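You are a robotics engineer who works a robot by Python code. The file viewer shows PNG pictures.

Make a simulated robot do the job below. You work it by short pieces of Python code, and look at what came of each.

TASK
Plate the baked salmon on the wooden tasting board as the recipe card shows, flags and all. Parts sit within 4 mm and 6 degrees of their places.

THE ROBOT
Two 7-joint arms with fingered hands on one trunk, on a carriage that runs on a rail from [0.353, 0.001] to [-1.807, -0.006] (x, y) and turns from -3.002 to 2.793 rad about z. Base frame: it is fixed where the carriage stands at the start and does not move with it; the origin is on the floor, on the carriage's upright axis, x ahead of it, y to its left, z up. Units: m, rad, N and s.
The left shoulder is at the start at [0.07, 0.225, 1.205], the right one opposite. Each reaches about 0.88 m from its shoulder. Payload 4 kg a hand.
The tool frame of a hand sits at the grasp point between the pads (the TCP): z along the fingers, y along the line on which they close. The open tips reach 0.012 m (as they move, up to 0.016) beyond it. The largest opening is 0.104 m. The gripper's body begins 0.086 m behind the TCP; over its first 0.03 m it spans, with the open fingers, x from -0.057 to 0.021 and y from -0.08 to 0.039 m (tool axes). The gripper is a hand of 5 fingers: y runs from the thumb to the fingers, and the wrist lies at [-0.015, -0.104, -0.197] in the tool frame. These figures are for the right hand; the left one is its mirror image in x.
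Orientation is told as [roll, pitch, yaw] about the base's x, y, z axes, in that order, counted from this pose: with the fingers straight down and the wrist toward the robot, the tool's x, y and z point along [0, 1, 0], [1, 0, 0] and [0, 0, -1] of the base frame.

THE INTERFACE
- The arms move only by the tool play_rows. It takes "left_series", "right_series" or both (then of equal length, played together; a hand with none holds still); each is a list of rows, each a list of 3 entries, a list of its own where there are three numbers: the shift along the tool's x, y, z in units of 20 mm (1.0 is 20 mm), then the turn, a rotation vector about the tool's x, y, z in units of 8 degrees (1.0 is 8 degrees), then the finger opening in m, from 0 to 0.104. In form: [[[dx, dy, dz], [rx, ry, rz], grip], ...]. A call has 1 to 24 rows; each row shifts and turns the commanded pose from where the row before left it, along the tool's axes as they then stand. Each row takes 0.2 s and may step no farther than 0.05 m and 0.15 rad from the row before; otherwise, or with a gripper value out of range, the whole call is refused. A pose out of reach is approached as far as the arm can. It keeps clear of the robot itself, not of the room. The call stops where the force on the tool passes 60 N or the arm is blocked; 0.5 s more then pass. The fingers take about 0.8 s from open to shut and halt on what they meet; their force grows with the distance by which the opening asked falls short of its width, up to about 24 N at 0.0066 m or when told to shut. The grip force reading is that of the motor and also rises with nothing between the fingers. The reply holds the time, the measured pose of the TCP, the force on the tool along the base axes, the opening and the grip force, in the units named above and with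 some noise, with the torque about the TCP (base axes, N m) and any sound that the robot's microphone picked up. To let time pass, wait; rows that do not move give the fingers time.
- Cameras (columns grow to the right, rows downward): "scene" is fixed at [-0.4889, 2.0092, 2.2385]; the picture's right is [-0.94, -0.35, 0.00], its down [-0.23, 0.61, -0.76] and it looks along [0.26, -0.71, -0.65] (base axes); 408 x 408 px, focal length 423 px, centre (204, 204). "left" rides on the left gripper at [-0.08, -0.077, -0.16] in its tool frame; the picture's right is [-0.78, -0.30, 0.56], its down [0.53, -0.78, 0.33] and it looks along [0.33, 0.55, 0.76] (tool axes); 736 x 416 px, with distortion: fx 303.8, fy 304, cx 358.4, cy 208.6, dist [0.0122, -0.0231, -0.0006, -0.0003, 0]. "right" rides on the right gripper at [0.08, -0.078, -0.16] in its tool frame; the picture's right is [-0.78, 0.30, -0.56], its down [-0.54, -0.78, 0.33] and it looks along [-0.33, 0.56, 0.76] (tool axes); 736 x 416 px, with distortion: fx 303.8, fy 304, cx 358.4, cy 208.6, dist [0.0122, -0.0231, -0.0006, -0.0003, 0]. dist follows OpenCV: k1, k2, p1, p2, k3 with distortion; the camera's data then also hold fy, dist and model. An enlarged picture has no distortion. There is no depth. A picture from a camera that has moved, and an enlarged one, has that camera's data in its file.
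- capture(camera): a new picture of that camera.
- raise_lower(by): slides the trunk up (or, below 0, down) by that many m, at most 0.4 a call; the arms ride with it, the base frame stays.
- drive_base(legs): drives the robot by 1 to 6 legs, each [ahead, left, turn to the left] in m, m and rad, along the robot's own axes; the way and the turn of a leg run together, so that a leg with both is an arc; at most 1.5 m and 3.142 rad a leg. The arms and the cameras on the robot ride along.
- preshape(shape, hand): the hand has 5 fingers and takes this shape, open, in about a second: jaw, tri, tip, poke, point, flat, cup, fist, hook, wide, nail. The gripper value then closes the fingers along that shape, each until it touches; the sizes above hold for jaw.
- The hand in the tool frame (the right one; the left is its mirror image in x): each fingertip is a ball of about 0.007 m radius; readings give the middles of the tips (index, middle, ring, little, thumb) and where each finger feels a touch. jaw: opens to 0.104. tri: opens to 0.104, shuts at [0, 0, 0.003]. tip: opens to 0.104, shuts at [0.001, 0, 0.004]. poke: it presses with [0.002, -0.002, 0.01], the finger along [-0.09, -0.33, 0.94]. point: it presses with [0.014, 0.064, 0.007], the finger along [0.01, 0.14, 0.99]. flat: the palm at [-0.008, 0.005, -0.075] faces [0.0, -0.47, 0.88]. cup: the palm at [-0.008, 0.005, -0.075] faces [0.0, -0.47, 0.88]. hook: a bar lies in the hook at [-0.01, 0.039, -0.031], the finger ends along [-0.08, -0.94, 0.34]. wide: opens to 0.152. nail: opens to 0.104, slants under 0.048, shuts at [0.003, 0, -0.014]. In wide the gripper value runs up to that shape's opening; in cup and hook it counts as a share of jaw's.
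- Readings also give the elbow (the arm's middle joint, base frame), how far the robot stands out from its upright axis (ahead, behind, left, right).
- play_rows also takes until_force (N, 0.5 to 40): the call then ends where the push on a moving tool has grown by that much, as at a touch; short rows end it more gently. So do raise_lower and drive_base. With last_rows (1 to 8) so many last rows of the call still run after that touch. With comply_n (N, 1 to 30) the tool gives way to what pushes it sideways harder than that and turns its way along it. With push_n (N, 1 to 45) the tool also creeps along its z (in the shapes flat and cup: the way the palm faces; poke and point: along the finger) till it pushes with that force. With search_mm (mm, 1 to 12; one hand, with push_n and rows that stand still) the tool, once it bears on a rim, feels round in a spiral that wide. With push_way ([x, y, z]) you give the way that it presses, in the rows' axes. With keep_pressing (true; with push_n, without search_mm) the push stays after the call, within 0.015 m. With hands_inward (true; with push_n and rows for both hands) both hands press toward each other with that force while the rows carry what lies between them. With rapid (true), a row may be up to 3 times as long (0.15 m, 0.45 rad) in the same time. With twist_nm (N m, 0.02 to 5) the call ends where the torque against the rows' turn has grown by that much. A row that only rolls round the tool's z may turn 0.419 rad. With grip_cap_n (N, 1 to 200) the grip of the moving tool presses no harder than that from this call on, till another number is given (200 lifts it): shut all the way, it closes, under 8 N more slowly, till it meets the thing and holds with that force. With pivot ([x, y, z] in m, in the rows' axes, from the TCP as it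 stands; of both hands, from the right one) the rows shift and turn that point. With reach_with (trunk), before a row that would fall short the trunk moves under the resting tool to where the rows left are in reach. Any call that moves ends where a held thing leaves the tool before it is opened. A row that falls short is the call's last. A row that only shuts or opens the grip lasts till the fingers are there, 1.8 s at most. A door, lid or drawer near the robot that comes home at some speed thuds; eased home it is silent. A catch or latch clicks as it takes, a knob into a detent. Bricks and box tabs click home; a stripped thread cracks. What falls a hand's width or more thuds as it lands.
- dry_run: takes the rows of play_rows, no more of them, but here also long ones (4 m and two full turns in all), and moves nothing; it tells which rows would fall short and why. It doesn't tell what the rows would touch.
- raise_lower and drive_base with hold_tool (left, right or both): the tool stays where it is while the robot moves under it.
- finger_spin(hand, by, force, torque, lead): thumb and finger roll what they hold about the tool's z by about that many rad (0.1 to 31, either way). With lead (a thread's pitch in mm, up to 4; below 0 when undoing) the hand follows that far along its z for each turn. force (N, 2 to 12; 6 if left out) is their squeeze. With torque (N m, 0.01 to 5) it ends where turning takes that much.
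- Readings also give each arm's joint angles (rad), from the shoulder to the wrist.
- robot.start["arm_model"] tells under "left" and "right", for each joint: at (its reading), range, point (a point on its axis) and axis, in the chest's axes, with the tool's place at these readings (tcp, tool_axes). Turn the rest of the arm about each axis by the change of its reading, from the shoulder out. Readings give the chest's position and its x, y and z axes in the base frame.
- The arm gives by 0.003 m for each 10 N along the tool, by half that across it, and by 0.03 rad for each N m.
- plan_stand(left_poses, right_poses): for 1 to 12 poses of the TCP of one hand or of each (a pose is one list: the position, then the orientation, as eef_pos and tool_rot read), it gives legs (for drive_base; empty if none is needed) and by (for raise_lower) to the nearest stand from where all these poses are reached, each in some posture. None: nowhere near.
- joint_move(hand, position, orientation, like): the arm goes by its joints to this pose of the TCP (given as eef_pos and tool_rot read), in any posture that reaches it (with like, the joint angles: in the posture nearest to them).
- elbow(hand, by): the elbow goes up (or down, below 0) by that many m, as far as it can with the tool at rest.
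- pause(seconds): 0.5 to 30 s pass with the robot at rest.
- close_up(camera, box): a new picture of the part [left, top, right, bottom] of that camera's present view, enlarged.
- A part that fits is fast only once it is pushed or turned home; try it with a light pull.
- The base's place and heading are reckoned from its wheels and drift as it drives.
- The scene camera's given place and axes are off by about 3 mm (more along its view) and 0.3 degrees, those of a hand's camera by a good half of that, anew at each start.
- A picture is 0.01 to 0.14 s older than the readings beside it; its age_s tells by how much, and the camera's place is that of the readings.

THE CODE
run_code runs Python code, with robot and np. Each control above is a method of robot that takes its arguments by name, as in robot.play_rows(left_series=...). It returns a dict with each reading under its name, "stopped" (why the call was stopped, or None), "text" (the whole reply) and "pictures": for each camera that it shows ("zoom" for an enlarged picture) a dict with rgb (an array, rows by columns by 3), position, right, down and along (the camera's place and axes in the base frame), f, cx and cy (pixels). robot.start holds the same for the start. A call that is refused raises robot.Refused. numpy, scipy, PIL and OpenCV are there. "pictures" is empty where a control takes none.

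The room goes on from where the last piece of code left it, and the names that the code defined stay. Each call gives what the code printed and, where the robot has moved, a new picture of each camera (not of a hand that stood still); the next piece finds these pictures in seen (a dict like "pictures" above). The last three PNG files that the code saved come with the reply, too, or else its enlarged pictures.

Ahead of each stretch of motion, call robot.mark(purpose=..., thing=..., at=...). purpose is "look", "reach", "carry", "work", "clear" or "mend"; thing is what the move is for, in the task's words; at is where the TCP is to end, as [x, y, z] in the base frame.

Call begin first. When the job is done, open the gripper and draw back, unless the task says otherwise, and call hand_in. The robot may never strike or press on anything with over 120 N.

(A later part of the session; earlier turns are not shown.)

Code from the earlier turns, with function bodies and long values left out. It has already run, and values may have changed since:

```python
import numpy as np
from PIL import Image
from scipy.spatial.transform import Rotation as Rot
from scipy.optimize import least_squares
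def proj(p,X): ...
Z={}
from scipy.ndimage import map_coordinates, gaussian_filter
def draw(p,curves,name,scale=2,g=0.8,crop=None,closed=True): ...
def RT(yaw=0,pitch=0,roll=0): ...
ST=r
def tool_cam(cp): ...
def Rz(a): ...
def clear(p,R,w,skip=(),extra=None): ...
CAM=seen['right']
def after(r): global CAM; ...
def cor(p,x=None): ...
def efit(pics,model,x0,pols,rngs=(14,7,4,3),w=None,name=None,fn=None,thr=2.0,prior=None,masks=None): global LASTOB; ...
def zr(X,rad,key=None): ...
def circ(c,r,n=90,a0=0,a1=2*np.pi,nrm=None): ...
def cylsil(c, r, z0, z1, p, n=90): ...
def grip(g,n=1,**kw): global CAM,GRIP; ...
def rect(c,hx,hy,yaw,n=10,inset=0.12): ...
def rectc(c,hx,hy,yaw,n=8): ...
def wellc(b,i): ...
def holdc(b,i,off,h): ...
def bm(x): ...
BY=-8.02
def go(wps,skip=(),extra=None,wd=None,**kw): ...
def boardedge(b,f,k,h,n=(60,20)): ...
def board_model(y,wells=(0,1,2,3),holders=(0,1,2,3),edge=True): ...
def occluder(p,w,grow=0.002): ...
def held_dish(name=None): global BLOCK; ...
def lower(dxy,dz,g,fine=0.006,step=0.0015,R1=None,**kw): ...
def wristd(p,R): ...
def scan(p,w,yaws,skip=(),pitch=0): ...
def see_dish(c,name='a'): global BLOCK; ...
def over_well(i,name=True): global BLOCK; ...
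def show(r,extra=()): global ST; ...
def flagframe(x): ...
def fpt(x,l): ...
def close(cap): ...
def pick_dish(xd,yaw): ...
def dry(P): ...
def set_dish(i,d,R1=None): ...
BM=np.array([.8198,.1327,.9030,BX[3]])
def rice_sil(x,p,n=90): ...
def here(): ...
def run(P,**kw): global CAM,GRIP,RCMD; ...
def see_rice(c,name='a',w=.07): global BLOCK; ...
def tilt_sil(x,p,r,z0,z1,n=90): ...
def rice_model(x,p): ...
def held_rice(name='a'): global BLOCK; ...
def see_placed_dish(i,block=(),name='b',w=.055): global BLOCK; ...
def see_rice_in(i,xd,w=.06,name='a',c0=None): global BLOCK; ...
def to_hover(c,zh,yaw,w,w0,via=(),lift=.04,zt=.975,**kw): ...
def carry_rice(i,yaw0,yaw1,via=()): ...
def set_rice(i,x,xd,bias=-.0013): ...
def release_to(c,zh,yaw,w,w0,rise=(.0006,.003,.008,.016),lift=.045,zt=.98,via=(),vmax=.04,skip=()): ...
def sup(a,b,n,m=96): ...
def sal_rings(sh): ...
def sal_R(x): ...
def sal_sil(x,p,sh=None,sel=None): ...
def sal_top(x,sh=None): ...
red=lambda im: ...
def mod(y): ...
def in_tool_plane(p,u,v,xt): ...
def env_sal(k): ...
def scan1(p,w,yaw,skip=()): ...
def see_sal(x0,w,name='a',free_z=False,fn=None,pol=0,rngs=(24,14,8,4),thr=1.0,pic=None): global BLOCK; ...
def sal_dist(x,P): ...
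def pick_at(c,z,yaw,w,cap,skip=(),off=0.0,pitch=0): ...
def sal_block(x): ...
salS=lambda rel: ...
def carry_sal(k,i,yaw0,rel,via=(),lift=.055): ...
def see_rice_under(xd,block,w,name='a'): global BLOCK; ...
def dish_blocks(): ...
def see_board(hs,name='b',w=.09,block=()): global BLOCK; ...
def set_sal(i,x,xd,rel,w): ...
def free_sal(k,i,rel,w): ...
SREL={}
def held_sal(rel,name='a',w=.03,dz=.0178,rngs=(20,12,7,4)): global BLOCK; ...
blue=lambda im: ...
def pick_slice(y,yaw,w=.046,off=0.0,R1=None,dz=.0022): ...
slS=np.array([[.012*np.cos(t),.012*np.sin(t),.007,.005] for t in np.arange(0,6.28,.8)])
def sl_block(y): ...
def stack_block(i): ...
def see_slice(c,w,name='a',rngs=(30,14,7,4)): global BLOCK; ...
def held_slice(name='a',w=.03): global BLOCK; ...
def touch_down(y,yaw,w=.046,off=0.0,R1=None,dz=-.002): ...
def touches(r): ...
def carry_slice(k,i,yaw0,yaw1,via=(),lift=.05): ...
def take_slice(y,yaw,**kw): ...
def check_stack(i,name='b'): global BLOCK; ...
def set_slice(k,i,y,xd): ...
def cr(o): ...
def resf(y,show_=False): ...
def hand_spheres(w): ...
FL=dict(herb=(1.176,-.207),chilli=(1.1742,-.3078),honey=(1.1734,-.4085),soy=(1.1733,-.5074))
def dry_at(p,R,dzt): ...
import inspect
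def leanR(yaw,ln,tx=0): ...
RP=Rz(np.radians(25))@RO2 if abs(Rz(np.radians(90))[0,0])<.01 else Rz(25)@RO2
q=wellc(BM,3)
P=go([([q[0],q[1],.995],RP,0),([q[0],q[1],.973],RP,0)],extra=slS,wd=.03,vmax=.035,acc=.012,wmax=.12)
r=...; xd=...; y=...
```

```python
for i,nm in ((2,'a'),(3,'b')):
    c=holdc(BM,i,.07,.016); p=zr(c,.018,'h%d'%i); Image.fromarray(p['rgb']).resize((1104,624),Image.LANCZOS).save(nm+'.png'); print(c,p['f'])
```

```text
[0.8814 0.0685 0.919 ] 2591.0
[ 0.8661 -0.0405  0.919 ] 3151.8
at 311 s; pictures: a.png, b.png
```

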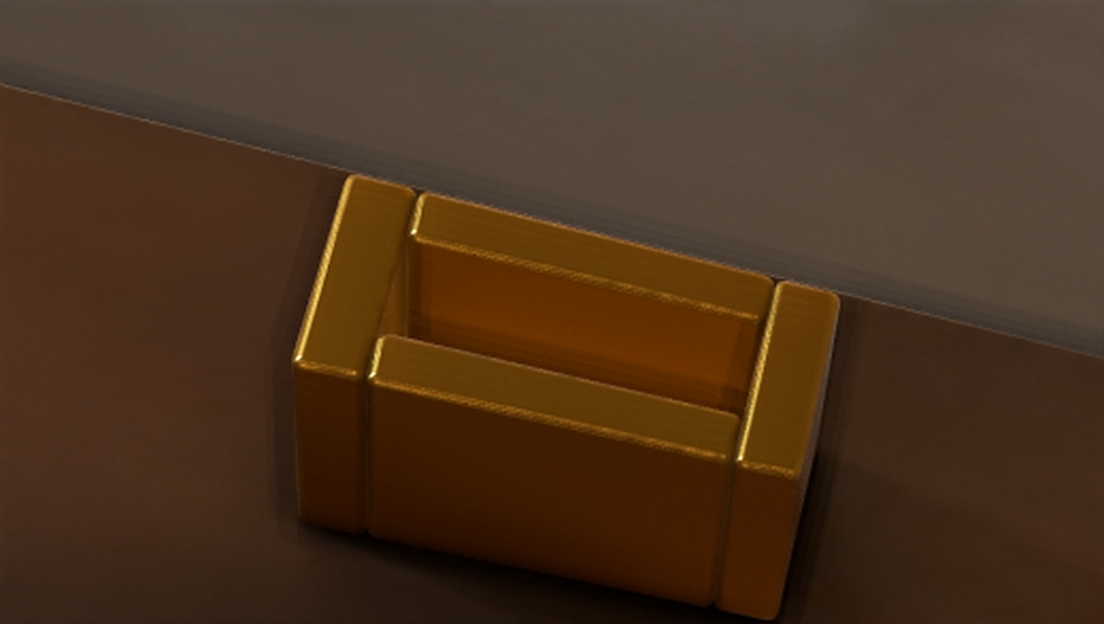

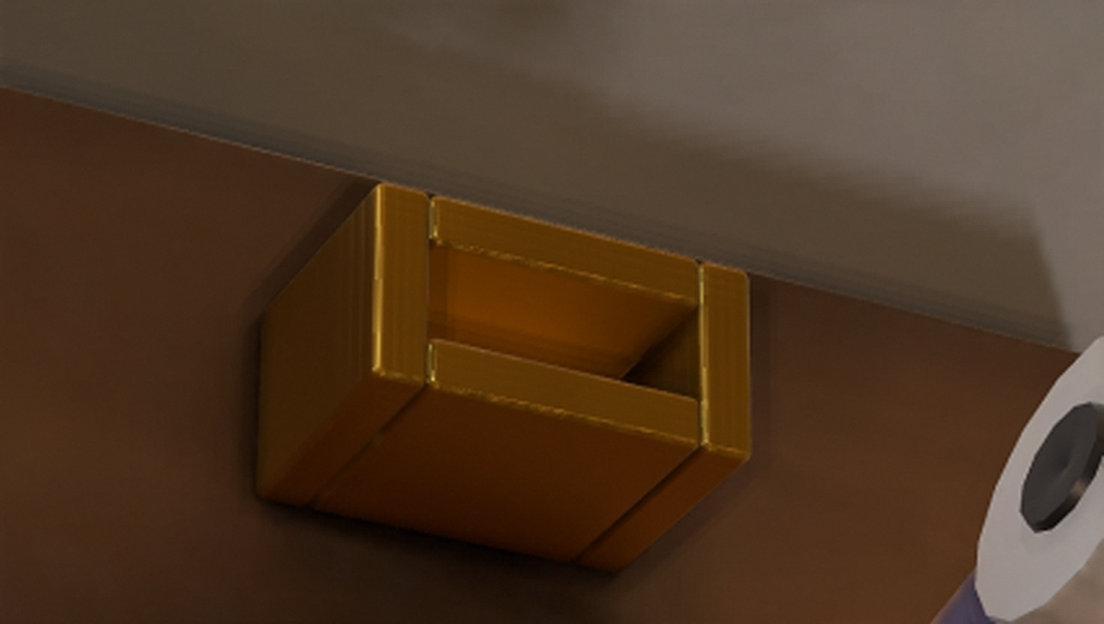

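```python
def ray_box(o,Q,c,h,R,eps=0.0):
    # is the segment o->Q cut by the box before it gets to Q?
    a=R.T@(o-c); D=(Q-o)@R; L=np.linalg.norm(D,axis=1); h=np.array(h)+eps
    with np.errstate(divide='ignore',invalid='ignore'):
        t1=(-h-a)/D; t2=(h-a)/D
    tn=np.minimum(t1,t2).max(1); tf=np.maximum(t1,t2).min(1)
    return (tn<tf)&(tn<1-.0006/L)&(tf>0)
def ray_sph(o,Q,S):
    D=Q-o; L=np.linalg.norm(D,axis=1); U=D/L[:,None]; m=np.zeros(len(Q),bool)
    for c in S:
        v=c[:3]-o; t=U@v; d=np.sqrt(np.maximum(v@v-t*t,0)); m|=(d<c[3])&(t<L+c[3])&(t>0.03)
    return m
def box_sil(c,h,R,o,r,step=.0009,end=.0011,keys=None):
    # silhouette edges of a rounded box: list of (key,points,outward dir)
    h=np.array(h); a=R.T@(o-c); out=[]
    for ax in range(3):
        u,v=[k for k in range(3) if k!=ax]
        for su in(-1,1):
            for sv in(-1,1):
                key=(ax,su,sv)
                if keys is None:
                    if (su*a[u]>h[u]-r)==(sv*a[v]>h[v]-r): continue
                    n=max(int(2*(h[ax]-end)/step),2)
                else:
                    if key not in keys: continue
                    n=keys[key]
                L=np.zeros((n,3)); L[:,ax]=np.linspace(-h[ax]+end,h[ax]-end,n); L[:,u]=su*(h[u]-r); L[:,v]=sv*(h[v]-r)
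                e=np.eye(3)[ax]; d=np.cross(e,L[0]-a); d/=np.linalg.norm(d); s=np.zeros(3); s[u]=su; s[v]=sv
                if d@s<0: d=-d
                out.append((key,c+(L+r*d)@R.T,R@d))
    return out
def bfit(pics,boxes,x0,rngs=(16,8,4,3),other=(),w=None,prior=None,name=None,thr=1.2,extra=None,use=None,scale=1.5,grow=.0015):
    # boxes(x) -> list of (c,h,R,r); only outlines are fitted
    pics=pics if isinstance(pics,list) else [pics]; x=np.array(x0,float)
    S=None
    if w is not None:
        tp,Rt=tool_cam(CAM); S=hand_spheres(w)[:-1].copy(); S[:,:3]=tp+S[:,:3]@Rt.T; S[:,3]+=grow
    for rng in rngs:
        B=boxes(x); ob=[]
        for ip,p in enumerate(pics):
            o=p['position']; img=np.stack([gaussian_filter(p['rgb'][...,c].astype(float),1.1) for c in range(3)],-1); Hh,Ww=img.shape[:2]
            for ib,(c,h,R,r) in enumerate(B):
                for key,Q,d in box_sil(c,h,R,o,r):
                    if use is not None and not use(ib,key): continue
                    ok=np.ones(len(Q),bool)
                    for jb,(c2,h2,R2,r2) in enumerate(B):
                        if jb!=ib:
                            ok&=~ray_box(o,Q,c2,h2,R2,.0002); ok&=~(np.abs((Q-c2)@R2)<np.array(h2)+.0006).all(1)
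                    for (c2,h2,R2,r2) in other: ok&=~ray_box(o,Q,c2,h2,R2,.0006)
                    if S is not None: ok&=~ray_sph(o,Q,S)
                    uv=proj(p,Q); t=uv[-1]-uv[0]; n=np.array([t[1],-t[0]])/(np.linalg.norm(t)+1e-9)
                    if (proj(p,Q[:1]+.0005*d)[0]-uv[0])@n<0: n=-n
                    s=np.arange(-rng,rng+.01,.25); G=uv[:,None]+n*s[None,:,None]
                    ok&=((G[...,0]>2)&(G[...,0]<Ww-2)&(G[...,1]>2)&(G[...,1]<Hh-2)).all(1)
                    if ok.sum()<2: continue
                    prof=np.stack([map_coordinates(img[...,c],[G[...,1]-.5,G[...,0]-.5],order=1,mode='nearest') for c in range(3)],-1)
                    g=np.gradient(prof,.25,axis=1); sc=np.linalg.norm(g,axis=2)/np.sqrt(3)
                    j=np.argmax(sc*(1-.4*(s/rng)**2),1); st=sc[np.arange(len(j)),j]; ok&=(st>thr)&(j>0)&(j<len(s)-1)
                    if ok.sum(): ob.append((ip,ib,key,len(Q),np.where(ok)[0],G[np.arange(len(j)),j][ok],n))
        def res(y):
            B=boxes(y); r_=[]
            for ip,ib,key,n_,k,q,n in ob:
                c,h,R,r=B[ib]; Q=box_sil(c,h,R,pics[ip]['position'],r,keys={key:n_})[0][1][k]; r_.append((proj(pics[ip],Q)-q)@n)
            if prior is not None: r_.append((y-np.array(x0))/np.array(prior))
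            if extra is not None: r_.append(extra(y))
            return np.concatenate(r_)
        s_=least_squares(res,x,x_scale=.001,loss='cauchy',f_scale=max(.7,rng/5)); x=s_.x
    print('bfit',x.round(5).tolist(),'inl',int((np.abs(s_.fun)<1.2).sum()),'/',len(s_.fun),'med px %.2f'%np.median(np.abs(s_.fun)))
    global BOB; BOB=[]; B=boxes(x); cur=[[] for p in pics]
    for ip,ib,key,n_,k,q,n in ob:
        c,h,R,r=B[ib]; Q=box_sil(c,h,R,pics[ip]['position'],r,keys={key:n_})[0][1][k]; cur[ip].append(Q); BOB.append((ip,ib,key,len(k),round(float(np.median((proj(pics[ip],Q)-q)@n)),2)))
    if name: Image.fromarray(np.concatenate([draw(p,[np.concatenate(c_)] if c_ else [],None,scale=scale,g=.6) for p,c_ in zip(pics,cur)],0)).save(name+'.png')
    return x
HD=[.0026,.0076,.003,.016,.0005]
def holder_boxes(x,D=None):
    a,b,t,H,r=HD if D is None else D; R=Rot.from_euler('z',x[3]).as_matrix(); c=np.array(x[:3])-[0,0,H/2]
    return [(c+R@[s*(a+t/2),0,0],(t/2,b,H/2),R,r) for s in(-1,1)]+[(c+R@[0,s*(b+t/2),0],(a+t,t/2,H/2),R,r) for s in(-1,1)]
c2=holdc(BM,2,.07,.016); c3=holdc(BM,3,.07,.016)
Z['h2']=zr(c2-[0,0,.007],.02); Z['h3']=zr(c3-[0,0,.007],.02)
x2=bfit(Z['h2'],holder_boxes,[*c2,BM[3]],name='a',prior=[.01,.01,.001,.01]); print(BOB)
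x3=bfit(Z['h3'],holder_boxes,[*c3,BM[3]],name='b',prior=[.01,.01,.001,.01]); print(BOB)
d2=see_placed_dish(2,sl_block(np.r_[wellc(BM,2)[:2],.952])+stack_block(2),w=.046,name=None); d3=see_placed_dish(3,sl_block(np.r_[wellc(BM,3)[:2],.952])+stack_block(3),w=.046,name=None)
print(Rz(-BY)@(x2[:3]-d2),Rz(-BY)@(x3[:3]-d3),Rz(-BY)@(x2[:3]-x3[:3]))
```

```text
bfit [0.87863, 0.06823, 0.92164, -0.13772] inl 100 / 108 med px 0.28
[(0, 0, (1, -1, -1), 14, 0.22), (0, 0, (1, 1, 1), 14, 0.7), (0, 1, (1, 1, 1), 14, -0.14), (0, 2, (0, -1, -1), 10, -0.03), (0, 2, (0, 1, 1), 4, 1.02), (0, 2, (1, -1, -1), 2, 0.38), (0, 2, (1, 1, 1), 2, 0.02), (0, 2, (2, 1, -1), 15, 0.02), (0, 3, (0, 1, 1), 10, -0.57), (0, 3, (1, -1, -1), 2, 0.51), (0, 3, (1, 1, 1), 2, -0.11), (0, 3, (2, -1, 1), 15, 0.06)]
bfit [0.86375, -0.0392, 0.92176, -0.14201] inl 95 / 108 med px 0.43
[(0, 0, (1, -1, -1), 14, 0.27), (0, 0, (1, 1, 1), 14, 0.3), (0, 1, (1, 1, 1), 14, 1.39), (0, 2, (0, -1, 1), 10, -0.26), (0, 2, (1, -1, -1), 2, 0.54), (0, 2, (1, 1, 1), 2, -1.09), (0, 2, (2, -1, -1), 15, -0.23), (0, 3, (0, -1, 1), 4, 0.9), (0, 3, (0, 1, -1), 10, 0.4), (0, 3, (1, -1, -1), 2, 0.17), (0, 3, (1, 1, 1), 2, -0.08), (0, 3, (2, 1, 1), 15, -0.45)]
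fit [0.8112 0.0782 0.9207] inl 120 / 120 of 120 med px 0.01
fit [ 0.7964 -0.0314  0.9209] inl 69 / 69 of 120 med px 0.03
[ 0.0681 -0.0005  0.0009] [0.0678 0.0016 0.0009] [-0.0003  0.1085 -0.0001]
at 311 s; pictures: a.png, b.png
```

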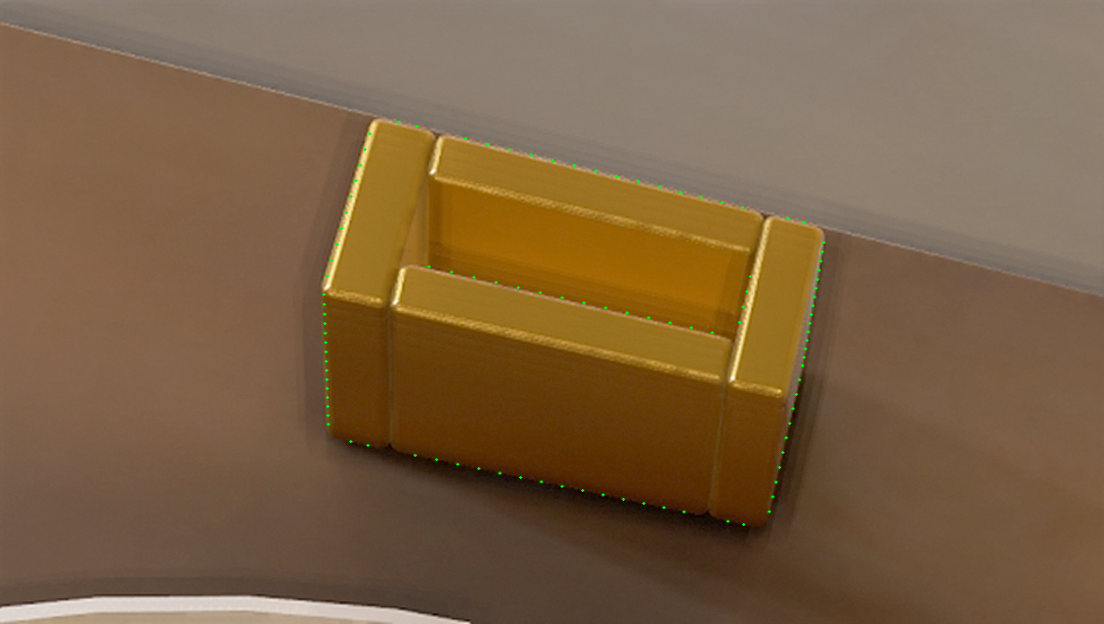

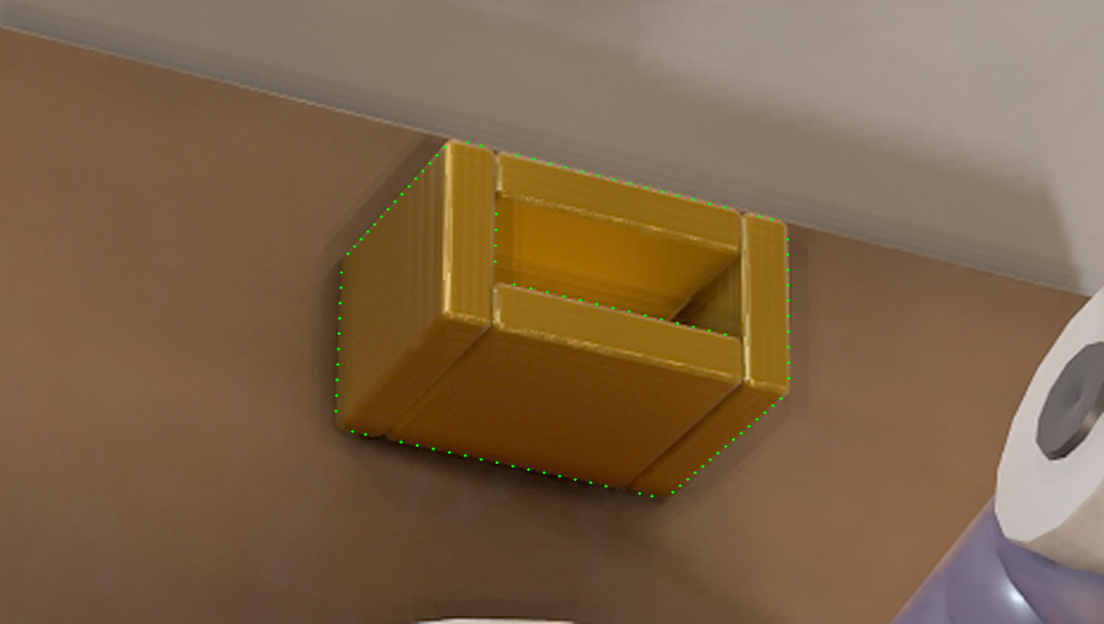

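```python
def two(x):
    D=[x[4],x[5],x[6],x[7],x[8]]; R=Rot.from_euler('z',x[3]).as_matrix()
    return holder_boxes([*x[:3],x[3]],D)+holder_boxes([*(np.array(x[:3])+R@[0,-.11,0]),x[3]],D)
xx=bfit([Z['h2'],Z['h3']],two,[*c2,BM[3],.0027,.0077,.003,.016,.0005],prior=[.01,.01,.01,.01,.001,.001,.001,.002,.0005],name='a',scale=1.2); print(BOB)
print(Rz(-BY)@(xx[:3]-d2), np.degrees(xx[3]), Z['h2']['position'],CAM['position'])
```

```text
bfit [0.88025, 0.06822, 0.9189, -0.13681, 0.00278, 0.00789, 0.00284, 0.01599, 0.00026] inl 205 / 217 med px 0.18
[(0, 0, (1, -1, -1), 15, 0.04), (0, 0, (1, 1, 1), 15, 0.17), (0, 1, (1, 1, 1), 15, 0.15), (0, 2, (0, -1, -1), 9, 0.06), (0, 2, (0, 1, 1), 3, 0.22), (0, 2, (1, -1, -1), 2, 0.16), (0, 2, (1, 1, 1), 2, -0.22), (0, 2, (2, 1, -1), 15, 0.06), (0, 3, (0, 1, 1), 9, -0.59), (0, 3, (1, -1, -1), 2, 0.17), (0, 3, (1, 1, 1), 2, -0.1), (0, 3, (2, -1, 1), 15, 0.13), (1, 4, (1, -1, -1), 15, -0.29), (1, 4, (1, 1, 1), 15, 0.01), (1, 5, (1, 1, 1), 15, 1.47), (1, 6, (0, -1, 1), 9, -0.05), (1, 6, (1, -1, -1), 2, 0.2), (1, 6, (1, 1, 1), 2, -0.65), (1, 6, (2, -1, -1), 15, -0.05), (1, 7, (0, -1, 1), 3, 0.18), (1, 7, (0, 1, -1), 9, 0.13), (1, 7, (1, -1, -1), 2, 0.21), (1, 7, (1, 1, 1), 2, -0.15), (1, 7, (2, 1, 1), 15, -0.2)]
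[ 0.0697 -0.0003 -0.0018] -7.838422682060627 [0.7612 0.0688 1.1156] [0.7612 0.0688 1.1156]
at 311 s; pictures: a.png
```

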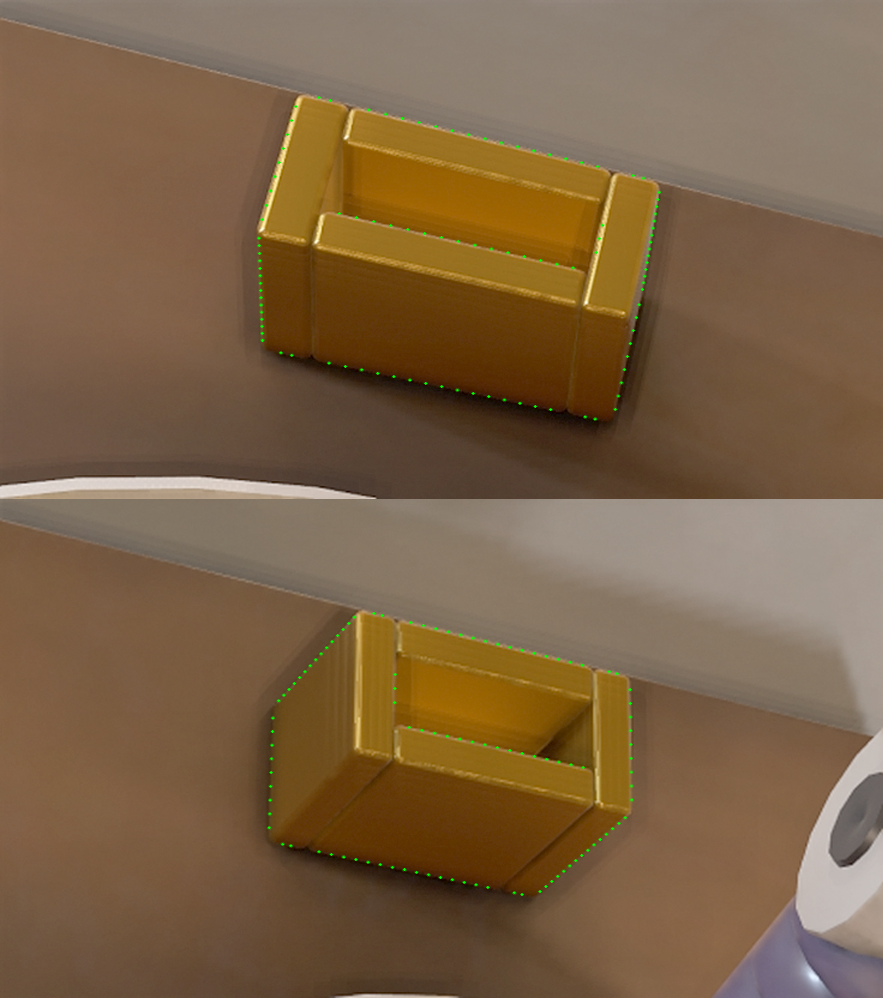

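```python
HD=[.00278,.00785,.00286,.016,.0003]
def RF(yaw,lean,pitch=-3): return Rz(yaw)@Rot.from_euler('x',-lean,degrees=True).as_matrix()@RT(0,pitch)
LEAN={'soy':14,'honey':0,'herb':0,'chilli':0}; IDX={'soy':0,'honey':1,'herb':2,'chilli':3}
for k in LEAN:
  for ln in sorted({LEAN[k],7}):
    i=IDX[k]; a=np.r_[FL[k],.959]; b=holdc(BM,i,.07,0)+[0,0,.07]
    Pp=[(here()[0]+[0,0,.05],here()[1],.04),(a+[0,0,.03],RF(-.6,ln),.04),(a,RF(-.6,ln),.04),(a+[0,0,.03],RF(-.6,ln),.04),(b+[0,0,.05],RF(BY,ln),.04),(b,RF(BY,ln),.04)]
    print(k,ln,[round(wristd(p,R),3) for p,R,g in Pp]); dry(Pp)
    print('   pick',{k_:round(float(v)*1000) for k_,v in clear(a,RF(-.6,ln),.036).items() if v<.04},'place',{k_:round(float(v)*1000) for k_,v in clear(b,RF(BY,ln),.036).items() if v<.04})
```

```text
soy 7 [np.float64(0.239), np.float64(0.643), np.float64(0.649), np.float64(0.643), np.float64(0.536), np.float64(0.548)]
right hand would fall short: row 1, 2 (row 1: joint 4, 6 at its end (1 is at the shoulder); short by 0.01 m and 0.0 rad; another posture of the arm reaches the last pose; with reach_with the robot looks for a place from which the rows are in reach) | wrist 0.239..0.649
   pick {'flag_soy': 16, 'stem_soy': 20} place {'W1': 38, 'P0': 28, 'Q0': 23}
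soy 14 [np.float64(0.239), np.float64(0.631), np.float64(0.638), np.float64(0.631), np.float64(0.558), np.float64(0.569)]
right hand would fall short: row 1, 2 (row 1: joint 4, 6 at its end (1 is at the shoulder); short by 0.01 m and 0.0 rad; another posture of the arm reaches the last pose; with reach_with the robot looks for a place from which the rows are in reach) | wrist 0.239..0.638
   pick {'flag_soy': 16, 'stem_soy': 20} place {'W1': 38, 'P0': 28, 'Q0': 23}
honey 0 [np.float64(0.239), np.float64(0.605), np.float64(0.612), np.float64(0.605), np.float64(0.418), np.float64(0.432)]
right hand would fall short: row 1 (row 1: joint 4, 6 at its end (1 is at the shoulder); short by 0.01 m and 0.0 rad; another posture of the arm reaches the last pose; with reach_with the robot looks for a place from which the rows are in reach) | wrist 0.239..0.612
   pick {'flag_honey': 16, 'stem_honey': 20} place {'W2': 38, 'P1': 28, 'Q1': 24}
honey 7 [np.float64(0.239), np.float64(0.595), np.float64(0.602), np.float64(0.595), np.float64(0.438), np.float64(0.452)]
right hand would fall short: row 1 (row 1: joint 4, 6 at its end (1 is at the shoulder); short by 0.01 m and 0.0 rad; another posture of the arm reaches the last pose; with reach_with the robot looks for a place from which the rows are in reach) | wrist 0.239..0.602
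   pick {'flag_honey': 16, 'stem_honey': 20} place {'W2': 38, 'P1': 28, 'Q1': 24}
herb 0 [np.float64(0.239), np.float64(0.546), np.float64(0.554), np.float64(0.546), np.float64(0.33), np.float64(0.347)]
right hand would fall short: row 1 (row 1: joint 4, 6 at its end (1 is at the shoulder); short by 0.01 m and 0.0 rad; another posture of the arm reaches the last pose; with reach_with the robot looks for a place from which the rows are in reach) | wrist 0.239..0.554
   pick {'back': 38, 'flag_herb': 16, 'stem_herb': 20} place {'W3': 38, 'P2': 28, 'Q2': 24}
herb 7 [np.float64(0.239), np.float64(0.543), np.float64(0.551), np.float64(0.543), np.float64(0.347), np.float64(0.364)]
right hand would fall short: row 1 (row 1: joint 4, 6 at its end (1 is at the shoulder); short by 0.01 m and 0.0 rad; another posture of the arm reaches the last pose; with reach_with the robot looks for a place from which the rows are in reach) | wrist 0.239..0.551
   pick {'back': 38, 'flag_herb': 16, 'stem_herb': 20} place {'W3': 38, 'P2': 28, 'Q2': 24}
chilli 0 [np.float64(0.239), np.float64(0.567), np.float64(0.574), np.float64(0.567), np.float64(0.258), np.float64(0.28)]
right hand would fall short: row 1 (row 1: joint 4, 6 at its end (1 is at the shoulder); short by 0.01 m and 0.0 rad; another posture of the arm reaches the last pose; with reach_with the robot looks for a place from which the rows are in reach) | wrist 0.239..0.574
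   pick {'back': 40, 'flag_chilli': 16, 'stem_chilli': 20} place {'W4': 38, 'P3': 28, 'Q3': 24}
chilli 7 [np.float64(0.239), np.float64(0.56), np.float64(0.568), np.float64(0.56), np.float64(0.271), np.float64(0.292)]
right hand would fall short: row 1 (row 1: joint 4, 6 at its end (1 is at the shoulder); short by 0.01 m and 0.0 rad; another posture of the arm reaches the last pose; with reach_with the robot looks for a place from which the rows are in reach) | wrist 0.239..0.568
   pick {'back': 40, 'flag_chilli': 16, 'stem_chilli': 20} place {'W4': 38, 'P3': 28, 'Q3': 24}
at 311 s; pictures: scene
```

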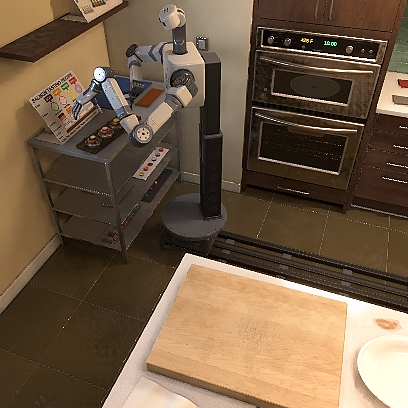

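```python
WF=.032
p0,Rr,_=here(); a=np.r_[FL['soy'],.959]; RS=RF(-.6,14)
P=go([(p0+[0,0,.026],Rr,.046),([.88,-.11,1.005],Rr,.04),([1.12,-.46,1.015],RS,WF),(a+[0,0,.05],RS,WF),(a+[0,0,.026],RS,WF)],vmax=.042,acc=.012,blend=.018)
ok=dry(P)
if ok:
    robot.mark(purpose='reach',thing='soy flag',at=a.tolist()); r=run(P)
    p=zr(np.r_[FL['soy'],.93],.06,'f'); Image.fromarray(p['rgb']).resize((1104,624),Image.LANCZOS).save('a.png')
```

```text
20 rows; near: {'flag_soy': (19, 19), 'P3': (6, 0), 'Q3': (7, 0)}
every row is in reach | wrist 0.251..0.632
t 315.6 stop None pos [1.1746, -0.5067, 0.9834] rpy [-14.   -2.8   0.3] F [0.4, 0.6, -0.3] w 0.0332 gf 0.1 elbow [0.7694, -0.3936, 1.2817]
   err mm [ 1.4 -0.3 -1.5] deg [0.02 0.1  0.27]
at 316 s; pictures: scene, right, a.png
```

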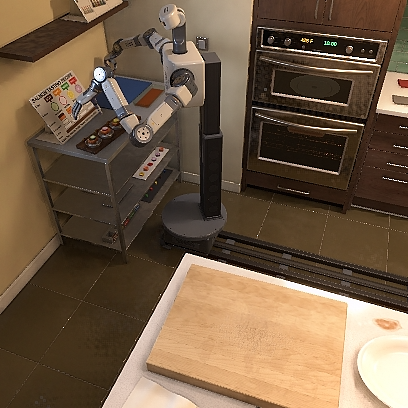

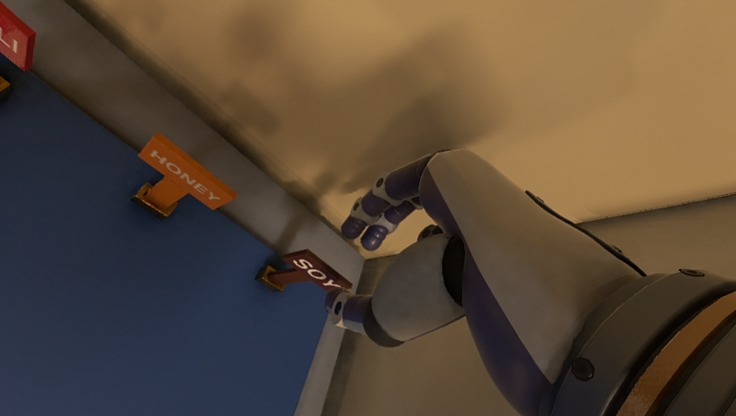

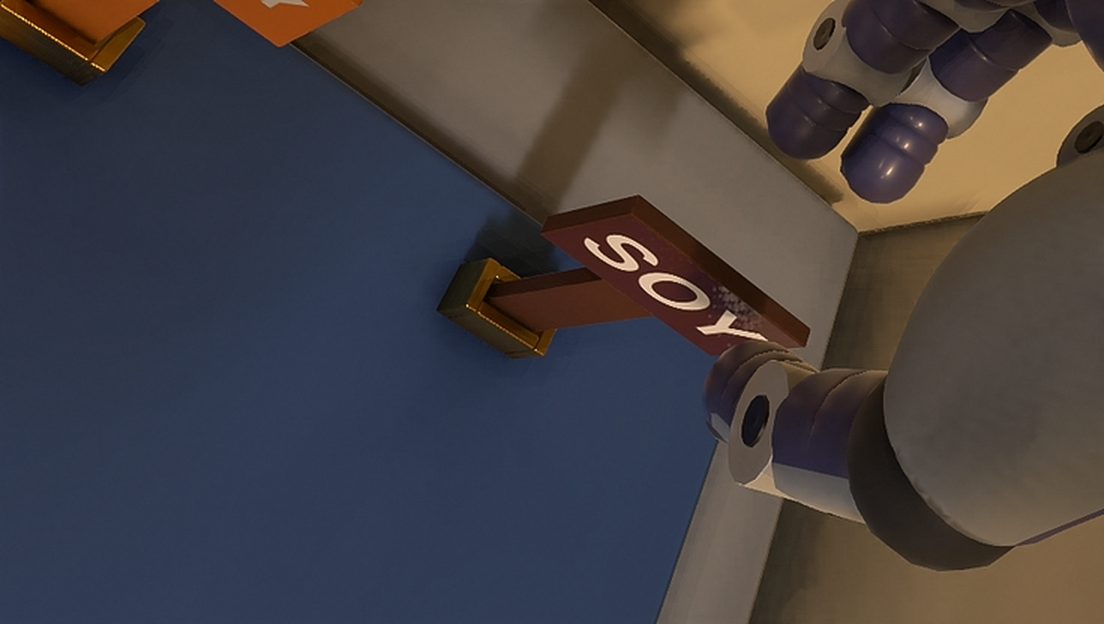

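```python
FD=[.002,.023,.050,.076,.007,.002,.0002]
def flag_boxes(x,D=None):
    t,W_,z0,z1,s,ts,r=FD if D is None else D; c,R=flagframe(x)
    return [(c+R@[0,0,(z0+.002)/2],(ts,s,(z0+.002)/2),R,r),(c+R@[0,0,(z0+z1)/2],(t,W_,(z1-z0)/2),R,r)]
def mh_boxes(x): return holder_boxes([x[0],x[1],x[2]+.012,x[3]],[HD[0],HD[1],HD[2],.012,HD[4]])
def see_flag(k,w,name='a',x0=None):
    p=zr(np.r_[FL[k],.93],.045,'f_'+k); x0=[*FL[k],.889,-.01,0,0] if x0 is None else x0
    def mod(y): return flag_boxes(y[:6])+mh_boxes([y[0]+y[6],y[1]+y[7],y[2],y[3]+y[8]])
    return bfit(p,mod,[*x0[:6],0,0,0],rngs=(24,14,7,4,3),w=w,prior=[.01,.01,.001,.05,.05,.05,.0004,.0004,.02],name=name)
xs=see_flag('soy',WF,'a'); print(BOB)
xh=see_flag('honey',WF,'b'); print(BOB)
```

```text
bfit [1.17446, -0.50849, 0.88756, -0.0103, -0.0016, -0.00322, -0.00045, 0.0005, -0.002] inl 265 / 271 med px 0.22
[(0, 0, (2, -1, -1), 40, 0.0), (0, 0, (2, 1, 1), 31, -0.01), (0, 1, (0, -1, 1), 2, -0.46), (0, 1, (0, 1, -1), 2, -0.15), (0, 1, (1, -1, -1), 32, -0.01), (0, 1, (1, 1, 1), 48, 0.0), (0, 1, (2, -1, -1), 4, 0.31), (0, 1, (2, 1, 1), 26, 0.01), (0, 2, (1, -1, -1), 14, 0.02), (0, 2, (1, 1, 1), 14, 0.34), (0, 3, (1, 1, 1), 4, -0.81), (0, 4, (0, -1, 1), 5, -0.51), (0, 4, (1, -1, -1), 2, 0.13), (0, 4, (2, -1, -1), 10, 0.01), (0, 5, (0, -1, 1), 4, 0.14), (0, 5, (0, 1, -1), 10, -0.03), (0, 5, (1, -1, -1), 2, 0.04), (0, 5, (1, 1, 1), 2, -0.56), (0, 5, (2, 1, 1), 10, -0.06)]
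bfit [1.17517, -0.40732, 0.88878, -0.01142, -0.00733, -0.00355, 0.00367, -4e-05, 0.00271] inl 252 / 262 med px 0.02
[(0, 0, (2, -1, -1), 39, -0.01), (0, 0, (2, 1, 1), 33, 0.03), (0, 1, (0, -1, 1), 2, -0.1), (0, 1, (0, 1, 1), 2, 0.23), (0, 1, (1, -1, -1), 32, 0.01), (0, 1, (1, 1, 1), 48, 0.01), (0, 1, (2, -1, -1), 26, 0.01), (0, 1, (2, -1, 1), 26, -0.0), (0, 4, (0, -1, 1), 9, -0.31), (0, 4, (1, -1, -1), 2, 0.19), (0, 4, (2, -1, -1), 6, -1.6), (0, 5, (0, -1, 1), 4, 0.06), (0, 5, (0, 1, -1), 10, -0.44), (0, 5, (1, -1, -1), 2, -0.28), (0, 5, (1, 1, 1), 2, -0.72), (0, 5, (2, 1, 1), 10, 0.17)]
at 316 s; pictures: a.png, b.png
```

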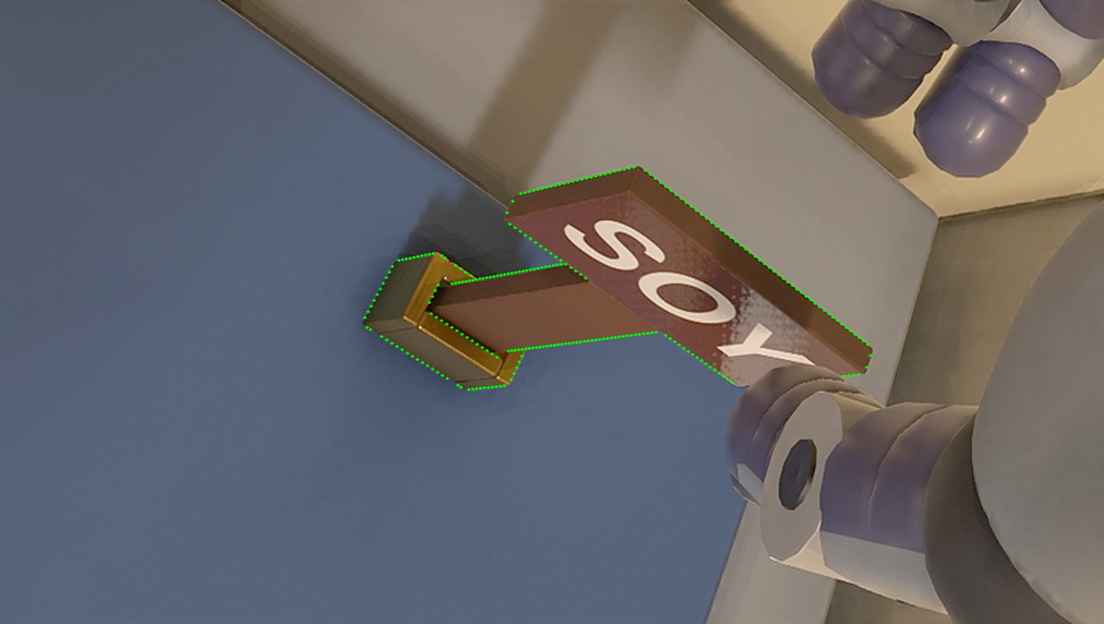

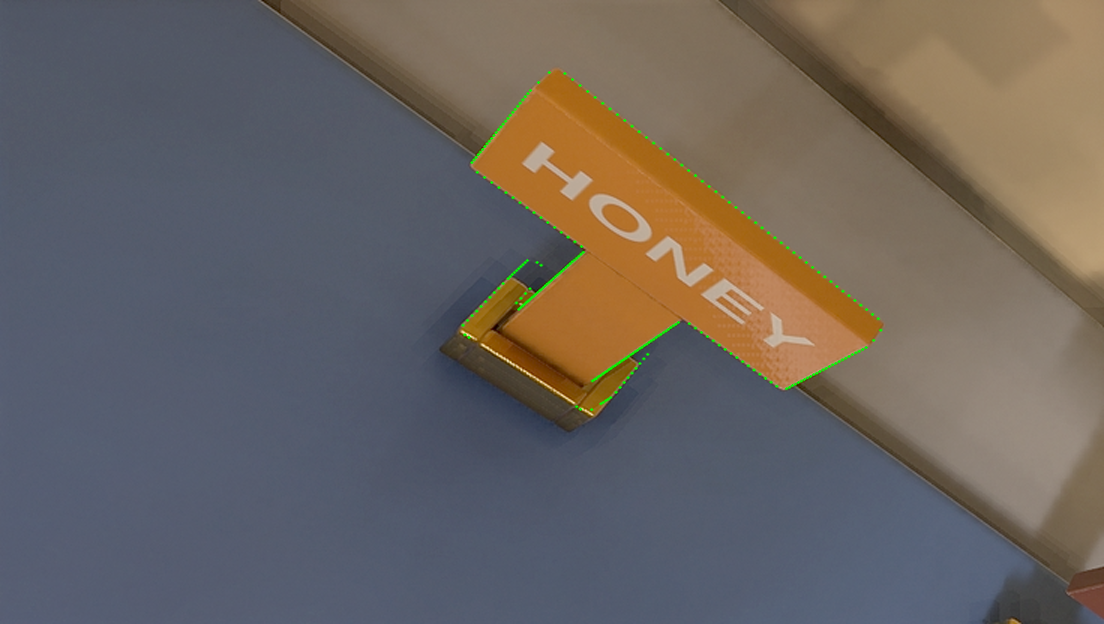

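```python
oth=mh_boxes(xs)+mh_boxes(xh)
x1=bfit(Z['f_soy'],flag_boxes,xs[:6],rngs=(5,3,3),w=WF,other=oth); print(BOB)
x2=bfit(Z['f_honey'],flag_boxes,xh[:6],rngs=(5,3,3),w=WF,other=oth); print(BOB)
def twof(y):
    D=[y[11],.023,.05,y[12],y[13],y[11],y[14]]
    return flag_boxes(y[:6],D)+flag_boxes([y[6],y[7],y[2],y[8],y[9],y[10]],D)
yy=bfit([Z['f_soy'],Z['f_honey']],twof,[*x1,x2[0],x2[1],*x2[3:],.002,.076,.007,.0002],rngs=(4,3,3),w=WF,other=oth); print(BOB)
```

```text
bfit [1.17464, -0.50879, 0.88712, -0.01113, -0.00084, -0.00369] inl 181 / 187 med px 0.01
[(0, 0, (2, -1, -1), 41, -0.01), (0, 0, (2, 1, 1), 32, 0.0), (0, 1, (0, -1, 1), 2, -0.79), (0, 1, (0, 1, -1), 2, -0.24), (0, 1, (1, -1, -1), 32, 0.0), (0, 1, (1, 1, 1), 48, -0.01), (0, 1, (2, -1, -1), 4, 0.1), (0, 1, (2, 1, 1), 26, 0.0)]
bfit [1.17518, -0.40735, 0.88871, -0.0119, -0.00693, -0.00399] inl 214 / 215 med px 0.01
[(0, 0, (2, -1, -1), 40, -0.01), (0, 0, (2, 1, 1), 39, 0.0), (0, 1, (0, -1, 1), 2, -0.28), (0, 1, (0, 1, 1), 2, 0.24), (0, 1, (1, -1, -1), 32, -0.01), (0, 1, (1, 1, 1), 48, 0.01), (0, 1, (2, -1, -1), 26, -0.02), (0, 1, (2, -1, 1), 26, -0.01)]
bfit [1.17347, -0.50717, 0.88898, -0.00746, 0.00361, 0.00375, 1.1744, -0.40722, -0.011, 0.0039, -0.00204, 0.00192, 0.07581, 0.00697, 0.00024] inl 409 / 418 med px 0.10
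[(0, 0, (2, -1, -1), 42, 0.01), (0, 0, (2, 1, 1), 32, -0.29), (0, 1, (0, -1, 1), 2, -0.2), (0, 1, (0, 1, -1), 2, 0.28), (0, 1, (1, -1, -1), 32, 0.02), (0, 1, (1, 1, 1), 48, -0.0), (0, 1, (2, -1, -1), 5, 0.03), (0, 1, (2, 1, 1), 26, -0.0), (1, 1, (0, 1, -1), 2, 0.15), (1, 1, (1, -1, -1), 7, 0.0), (1, 1, (2, 1, 1), 7, 0.24), (1, 2, (2, -1, -1), 40, -0.0), (1, 2, (2, 1, 1), 37, -0.21), (1, 3, (0, -1, 1), 2, -0.07), (1, 3, (0, 1, 1), 2, 0.15), (1, 3, (1, -1, -1), 32, -0.01), (1, 3, (1, 1, 1), 48, 0.1), (1, 3, (2, -1, -1), 26, -0.02), (1, 3, (2, -1, 1), 26, 0.02)]
at 316 s; pictures: none, as the robot has not moved
```

```python
def lin(p,g):
    q=dict(p); a=(p['rgb']/255.)**g; q['rgb']=a/np.mean(a)*80; return q
for g in (1,1.6,2.2):
    print('gamma',g)
    x1=bfit(lin(Z['f_soy'],g),flag_boxes,xs[:6],rngs=(5,3,3),w=WF,other=oth)
    x2=bfit(lin(Z['f_honey'],g),flag_boxes,xh[:6],rngs=(5,3,3),w=WF,other=oth)
# edge profile across the soy sign's top edge
p=Z['f_soy']; c,R=flagframe(x1); Q=c+np.array([[.002,y_,.076] for y_ in np.linspace(.005,.018,40)])@R.T
uv=proj(p,Q); t=uv[-1]-uv[0]; n=np.array([t[1],-t[0]])/np.linalg.norm(t); s=np.arange(-5,5.1,.5); G=uv[:,None]+n*s[None,:,None]
print(np.stack([map_coordinates(p['rgb'][...,c_].astype(float),[G[...,1]-.5,G[...,0]-.5],order=1).mean(0) for c_ in range(3)]).round(0), p['f'])
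```

```text
gamma 1
bfit [1.17464, -0.50879, 0.88712, -0.01113, -0.00084, -0.00369] inl 181 / 187 med px 0.01
bfit [1.17518, -0.40735, 0.88871, -0.0119, -0.00693, -0.00399] inl 214 / 215 med px 0.01
gamma 1.6
bfit [1.17457, -0.50869, 0.88723, -0.01123, -0.00066, -0.00315] inl 180 / 187 med px 0.01
bfit [1.1752, -0.40736, 0.8887, -0.01225, -0.00673, -0.00406] inl 212 / 215 med px 0.01
gamma 2.2
bfit [1.17451, -0.50862, 0.88742, -0.01165, -0.00117, -0.00368] inl 180 / 187 med px 0.01
bfit [1.17529, -0.40739, 0.88861, -0.01309, -0.00735, -0.00462] inl 212 / 216 med px 0.03
[[107. 106. 107. 107. 107. 106. 106. 106. 110. 113. 100.  71.  45.  40.  45.  49.  49.  49.  49.  49.  50.]
 [ 93.  93.  93.  93.  93.  93.  93.  93.  96.  98.  85.  53.  26.  19.  23.  26.  25.  25.  25.  25.  25.]
 [ 81.  81.  81.  81.  81.  81.  80.  81.  84.  86.  73.  41.  14.   6.  10.  12.  12.  11.  11.  11.  11.]] 1053.2
at 316 s; pictures: none, as the robot has not moved
```

```python
src=inspect.getsource(bfit)
src=src.replace("order=1,mode='nearest')","order=3,mode='nearest',prefilter=False)")
src=src.replace("if ok.sum(): ob.append((ip,ib,key,len(Q),np.where(ok)[0],G[np.arange(len(j)),j][ok],n))",
"""ar=np.arange(len(j))
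                    for _ in range(6):
                        j=np.clip(j,1,len(s)-2); j=j+(sc[ar,j+1]>sc[ar,j]).astype(int)-(sc[ar,j-1]>sc[ar,j]).astype(int)
                    ok&=(j>1)&(j<len(s)-2); j=np.clip(j,1,len(s)-2); a_,b_,c_=sc[ar,j-1],sc[ar,j],sc[ar,j+1]
                    so=s[j]+.25*np.clip(.5*(a_-c_)/(a_-2*b_+c_-1e-9),-1,1)
                    if ok.sum(): ob.append((ip,ib,key,len(Q),np.where(ok)[0],(uv+n*so[:,None])[ok],n))""").replace("f_scale=max(.7,rng/5)","f_scale=max(.4,rng/8)").replace(",1.1) for c",",0.9) for c")
BFIT_SRC=src; exec(src)
x1=bfit(Z['f_soy'],flag_boxes,xs[:6],rngs=(5,3,3),w=WF,other=oth); print(BOB)
x2=bfit(Z['f_honey'],flag_boxes,xh[:6],rngs=(5,3,3),w=WF,other=oth); print(BOB)
def twof(y):
    D=[y[11],.023,y[15],y[12],y[13],y[11],y[14]]
    return flag_boxes(y[:6],D)+flag_boxes([y[6],y[7],y[2],y[8],y[9],y[10]],D)
yy=bfit([Z['f_soy'],Z['f_honey']],twof,[*x1,x2[0],x2[1],*x2[3:],.002,.076,.007,.0002,.05],rngs=(4,3,3),w=WF,other=oth,prior=[1]*15+[1e-6]); print(BOB)
```

```text
bfit [1.17474, -0.50892, 0.88682, -0.01104, 0.00015, -0.0032] inl 178 / 184 med px 0.06
[(0, 0, (2, -1, -1), 40, 0.06), (0, 0, (2, 1, 1), 30, 0.01), (0, 1, (0, -1, 1), 2, -1.59), (0, 1, (0, 1, -1), 2, -0.4), (0, 1, (1, -1, -1), 32, 0.04), (0, 1, (1, 1, 1), 48, 0.01), (0, 1, (2, -1, -1), 4, -0.15), (0, 1, (2, 1, 1), 26, -0.01)]
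bfit [1.17518, -0.40733, 0.88869, -0.01185, -0.0068, -0.00352] inl 212 / 214 med px 0.07
[(0, 0, (2, -1, -1), 40, 0.03), (0, 0, (2, 1, 1), 38, -0.01), (0, 1, (0, -1, 1), 2, -0.17), (0, 1, (0, 1, 1), 2, 0.2), (0, 1, (1, -1, -1), 32, 0.0), (0, 1, (1, 1, 1), 48, 0.03), (0, 1, (2, -1, -1), 26, -0.01), (0, 1, (2, -1, 1), 26, -0.05)]
bfit [1.17324, -0.50701, 0.88941, -0.00919, 0.0032, 0.00027, 1.17414, -0.40716, -0.01083, 0.00412, -0.00128, 0.00202, 0.07595, 0.007, 0.00065, 0.05] inl 427 / 431 med px 0.06
[(0, 0, (2, -1, -1), 41, 0.04), (0, 0, (2, 1, 1), 31, -0.12), (0, 1, (0, -1, 1), 2, -0.3), (0, 1, (0, 1, -1), 2, 0.31), (0, 1, (1, -1, -1), 32, 0.03), (0, 1, (1, 1, 1), 48, 0.01), (0, 1, (2, -1, -1), 5, 0.14), (0, 1, (2, 1, 1), 26, -0.04), (1, 1, (0, 1, -1), 2, 0.14), (1, 1, (1, -1, -1), 7, -0.04), (1, 1, (2, 1, 1), 7, 0.11), (1, 2, (2, -1, -1), 40, -0.01), (1, 2, (2, 1, 1), 36, -0.08), (1, 3, (0, -1, 1), 2, 0.22), (1, 3, (0, 1, 1), 2, 0.19), (1, 3, (1, -1, -1), 32, -0.01), (1, 3, (1, 1, 1), 48, 0.0), (1, 3, (2, -1, -1), 26, -0.03), (1, 3, (2, -1, 1), 26, 0.0)]
at 316 s; pictures: none, as the robot has not moved
```

```python
FD[6]=.0006
x1=bfit(Z['f_soy'],flag_boxes,xs[:6],rngs=(5,3,3),w=WF,other=oth); print(BOB)
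x2=bfit(Z['f_honey'],flag_boxes,xh[:6],rngs=(5,3,3),w=WF,other=oth); print(BOB)
xx=bfit([Z['h2'],Z['h3']],two,[*xx[:4],.0028,.0078,.003,.016,.0005],rngs=(6,4,3,3),prior=[.01,.01,.01,.01,.001,.001,.001,.002,.0005],use=lambda ib,key:not(ib%4==1 and key==(1,1,1) and ib>3)); print(BOB); print(Rz(-BY)@(xx[:3]-d2))
```

```text
bfit [1.17335, -0.50716, 0.88921, -0.00973, 0.00297, -0.00036] inl 183 / 185 med px 0.06
[(0, 0, (2, -1, -1), 40, 0.03), (0, 0, (2, 1, 1), 30, -0.11), (0, 1, (0, -1, 1), 2, -0.3), (0, 1, (0, 1, -1), 2, 0.38), (0, 1, (1, -1, -1), 32, 0.04), (0, 1, (1, 1, 1), 48, -0.0), (0, 1, (2, -1, -1), 5, 0.07), (0, 1, (2, 1, 1), 26, -0.01)]
bfit [1.17421, -0.40717, 0.88936, -0.01088, 0.0033, -0.00142] inl 210 / 212 med px 0.05
[(0, 0, (2, -1, -1), 40, -0.0), (0, 0, (2, 1, 1), 36, -0.06), (0, 1, (0, -1, 1), 2, 0.26), (0, 1, (0, 1, 1), 2, 0.21), (0, 1, (1, -1, -1), 32, -0.01), (0, 1, (1, 1, 1), 48, 0.01), (0, 1, (2, -1, -1), 26, -0.03), (0, 1, (2, -1, 1), 26, -0.0)]
bfit [0.88023, 0.06822, 0.91895, -0.13666, 0.00276, 0.00786, 0.00289, 0.01602, 0.00033] inl 204 / 208 med px 0.15
[(0, 0, (1, -1, -1), 15, 0.12), (0, 0, (1, 1, 1), 15, 0.05), (0, 1, (1, 1, 1), 15, 0.03), (0, 2, (0, -1, -1), 10, -0.04), (0, 2, (0, 1, 1), 4, -0.37), (0, 2, (1, -1, -1), 2, 0.15), (0, 2, (1, 1, 1), 2, 0.18), (0, 2, (2, 1, -1), 15, 0.02), (0, 3, (0, 1, 1), 10, -0.43), (0, 3, (1, -1, -1), 2, 0.15), (0, 3, (1, 1, 1), 2, 0.0), (0, 3, (2, -1, 1), 15, 0.36), (1, 4, (1, -1, -1), 15, -0.28), (1, 4, (1, 1, 1), 15, -0.09), (1, 6, (0, -1, 1), 10, -0.13), (1, 6, (1, -1, -1), 2, 0.31), (1, 6, (1, 1, 1), 2, -0.49), (1, 6, (2, -1, -1), 15, 0.08), (1, 7, (0, -1, 1), 4, 0.05), (1, 7, (0, 1, -1), 10, 0.15), (1, 7, (1, -1, -1), 2, -0.01), (1, 7, (1, 1, 1), 2, -0.08), (1, 7, (2, 1, 1), 15, -0.08)]
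[ 0.0697 -0.0003 -0.0018]
at 316 s; pictures: none, as the robot has not moved
```

```python
def flag_in_tool(x):
    tp,R=tool_cam(CAM); c,Rf=flagframe(x); return R.T@(c-tp),R.T@Rf
def flag_from_tool(T):
    tp,R=tool_cam(CAM); c=tp+R@T[0]; Rf=R@T[1]
    s_=least_squares(lambda a:Rot.from_matrix(flagframe([0,0,0,*a])[1].T@Rf).as_rotvec(),[0,0,0]); return np.r_[c,s_.x]
def fit_flag(x0,w,other=(),name='a',rngs=(24,14,7,4,3,3)):
    p=zr(fpt(x0,[0,0,.04]),.042,'f')
    x=bfit(p,flag_boxes,x0,rngs=rngs,w=w,other=other,prior=[.01,.01,.01,.2,.2,.2],name=name)
    print('   flag foot',x[:3].round(4),'yaw,lean fwd,side',np.degrees(x[3:]).round(2)); return x
def pinch_flag(x,lean,cap=8):
    R=RF(np.degrees(x[3]),lean); q=fpt(x,[0,0,.066])-R@[-.001,0,.0035]; p0=here()[0]
    r=lower((q-p0)[:2],q[2]-p0[2],WF,R1=R,fine=.003,step=.003)
    r=close(cap); return r
r=pinch_flag(x1,14)
xg=fit_flag(x1,.004,other=mh_boxes(x1)); print(flag_in_tool(xg))
```

```text
t 317.0 stop None pos [1.1713, -0.5038, 0.9596] rpy [-14.   -2.9   0.3] F [0.2, 0.0, 0.3] w 0.0332 gf 0.1 elbow [0.7713, -0.3862, 1.2716]
   err mm [-1.6  0.9  0.4] deg [-0.01  0.05  0.11]
t 318.8 stop None pos [1.1714, -0.5041, 0.9596] rpy [-14.   -2.8   0.3] F [-0.4, -0.1, -0.4] w 0.0002 gf 8.0 elbow [0.7713, -0.3862, 1.2716]
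    right_mean force: [0.35, -0.17, 0.1]
    right_fingertips: [[0.0088, 0.0052, 0.004], [-0.0089, 0.0069, 0.0043], [-0.0254, -0.0078, -0.0585], [-0.0365, -0.0081, -0.0644], [0.0001, -0.008, 0.0032]]
    right_touch: [[0.009, 0.0017, 0.0038], [-0.0091, 0.0004, 0.0038], -, -, [-0.0001, -0.0035, 0.0029]]
bfit [1.17129, -0.50378, 0.89283, 0.05365, -0.01115, 0.00902] inl 130 / 153 med px 0.23
   flag foot [ 1.1713 -0.5038  0.8928] yaw,lean fwd,side [ 3.07 -0.64  0.52]
(array([ 0.0168, -0.0039,  0.0636]), array([[ 0.0572,  0.9662, -0.2512],
       [ 0.998 , -0.049 ,  0.039 ],
       [ 0.0253, -0.253 , -0.9671]]))
at 319 s; pictures: scene, right, a.png
```

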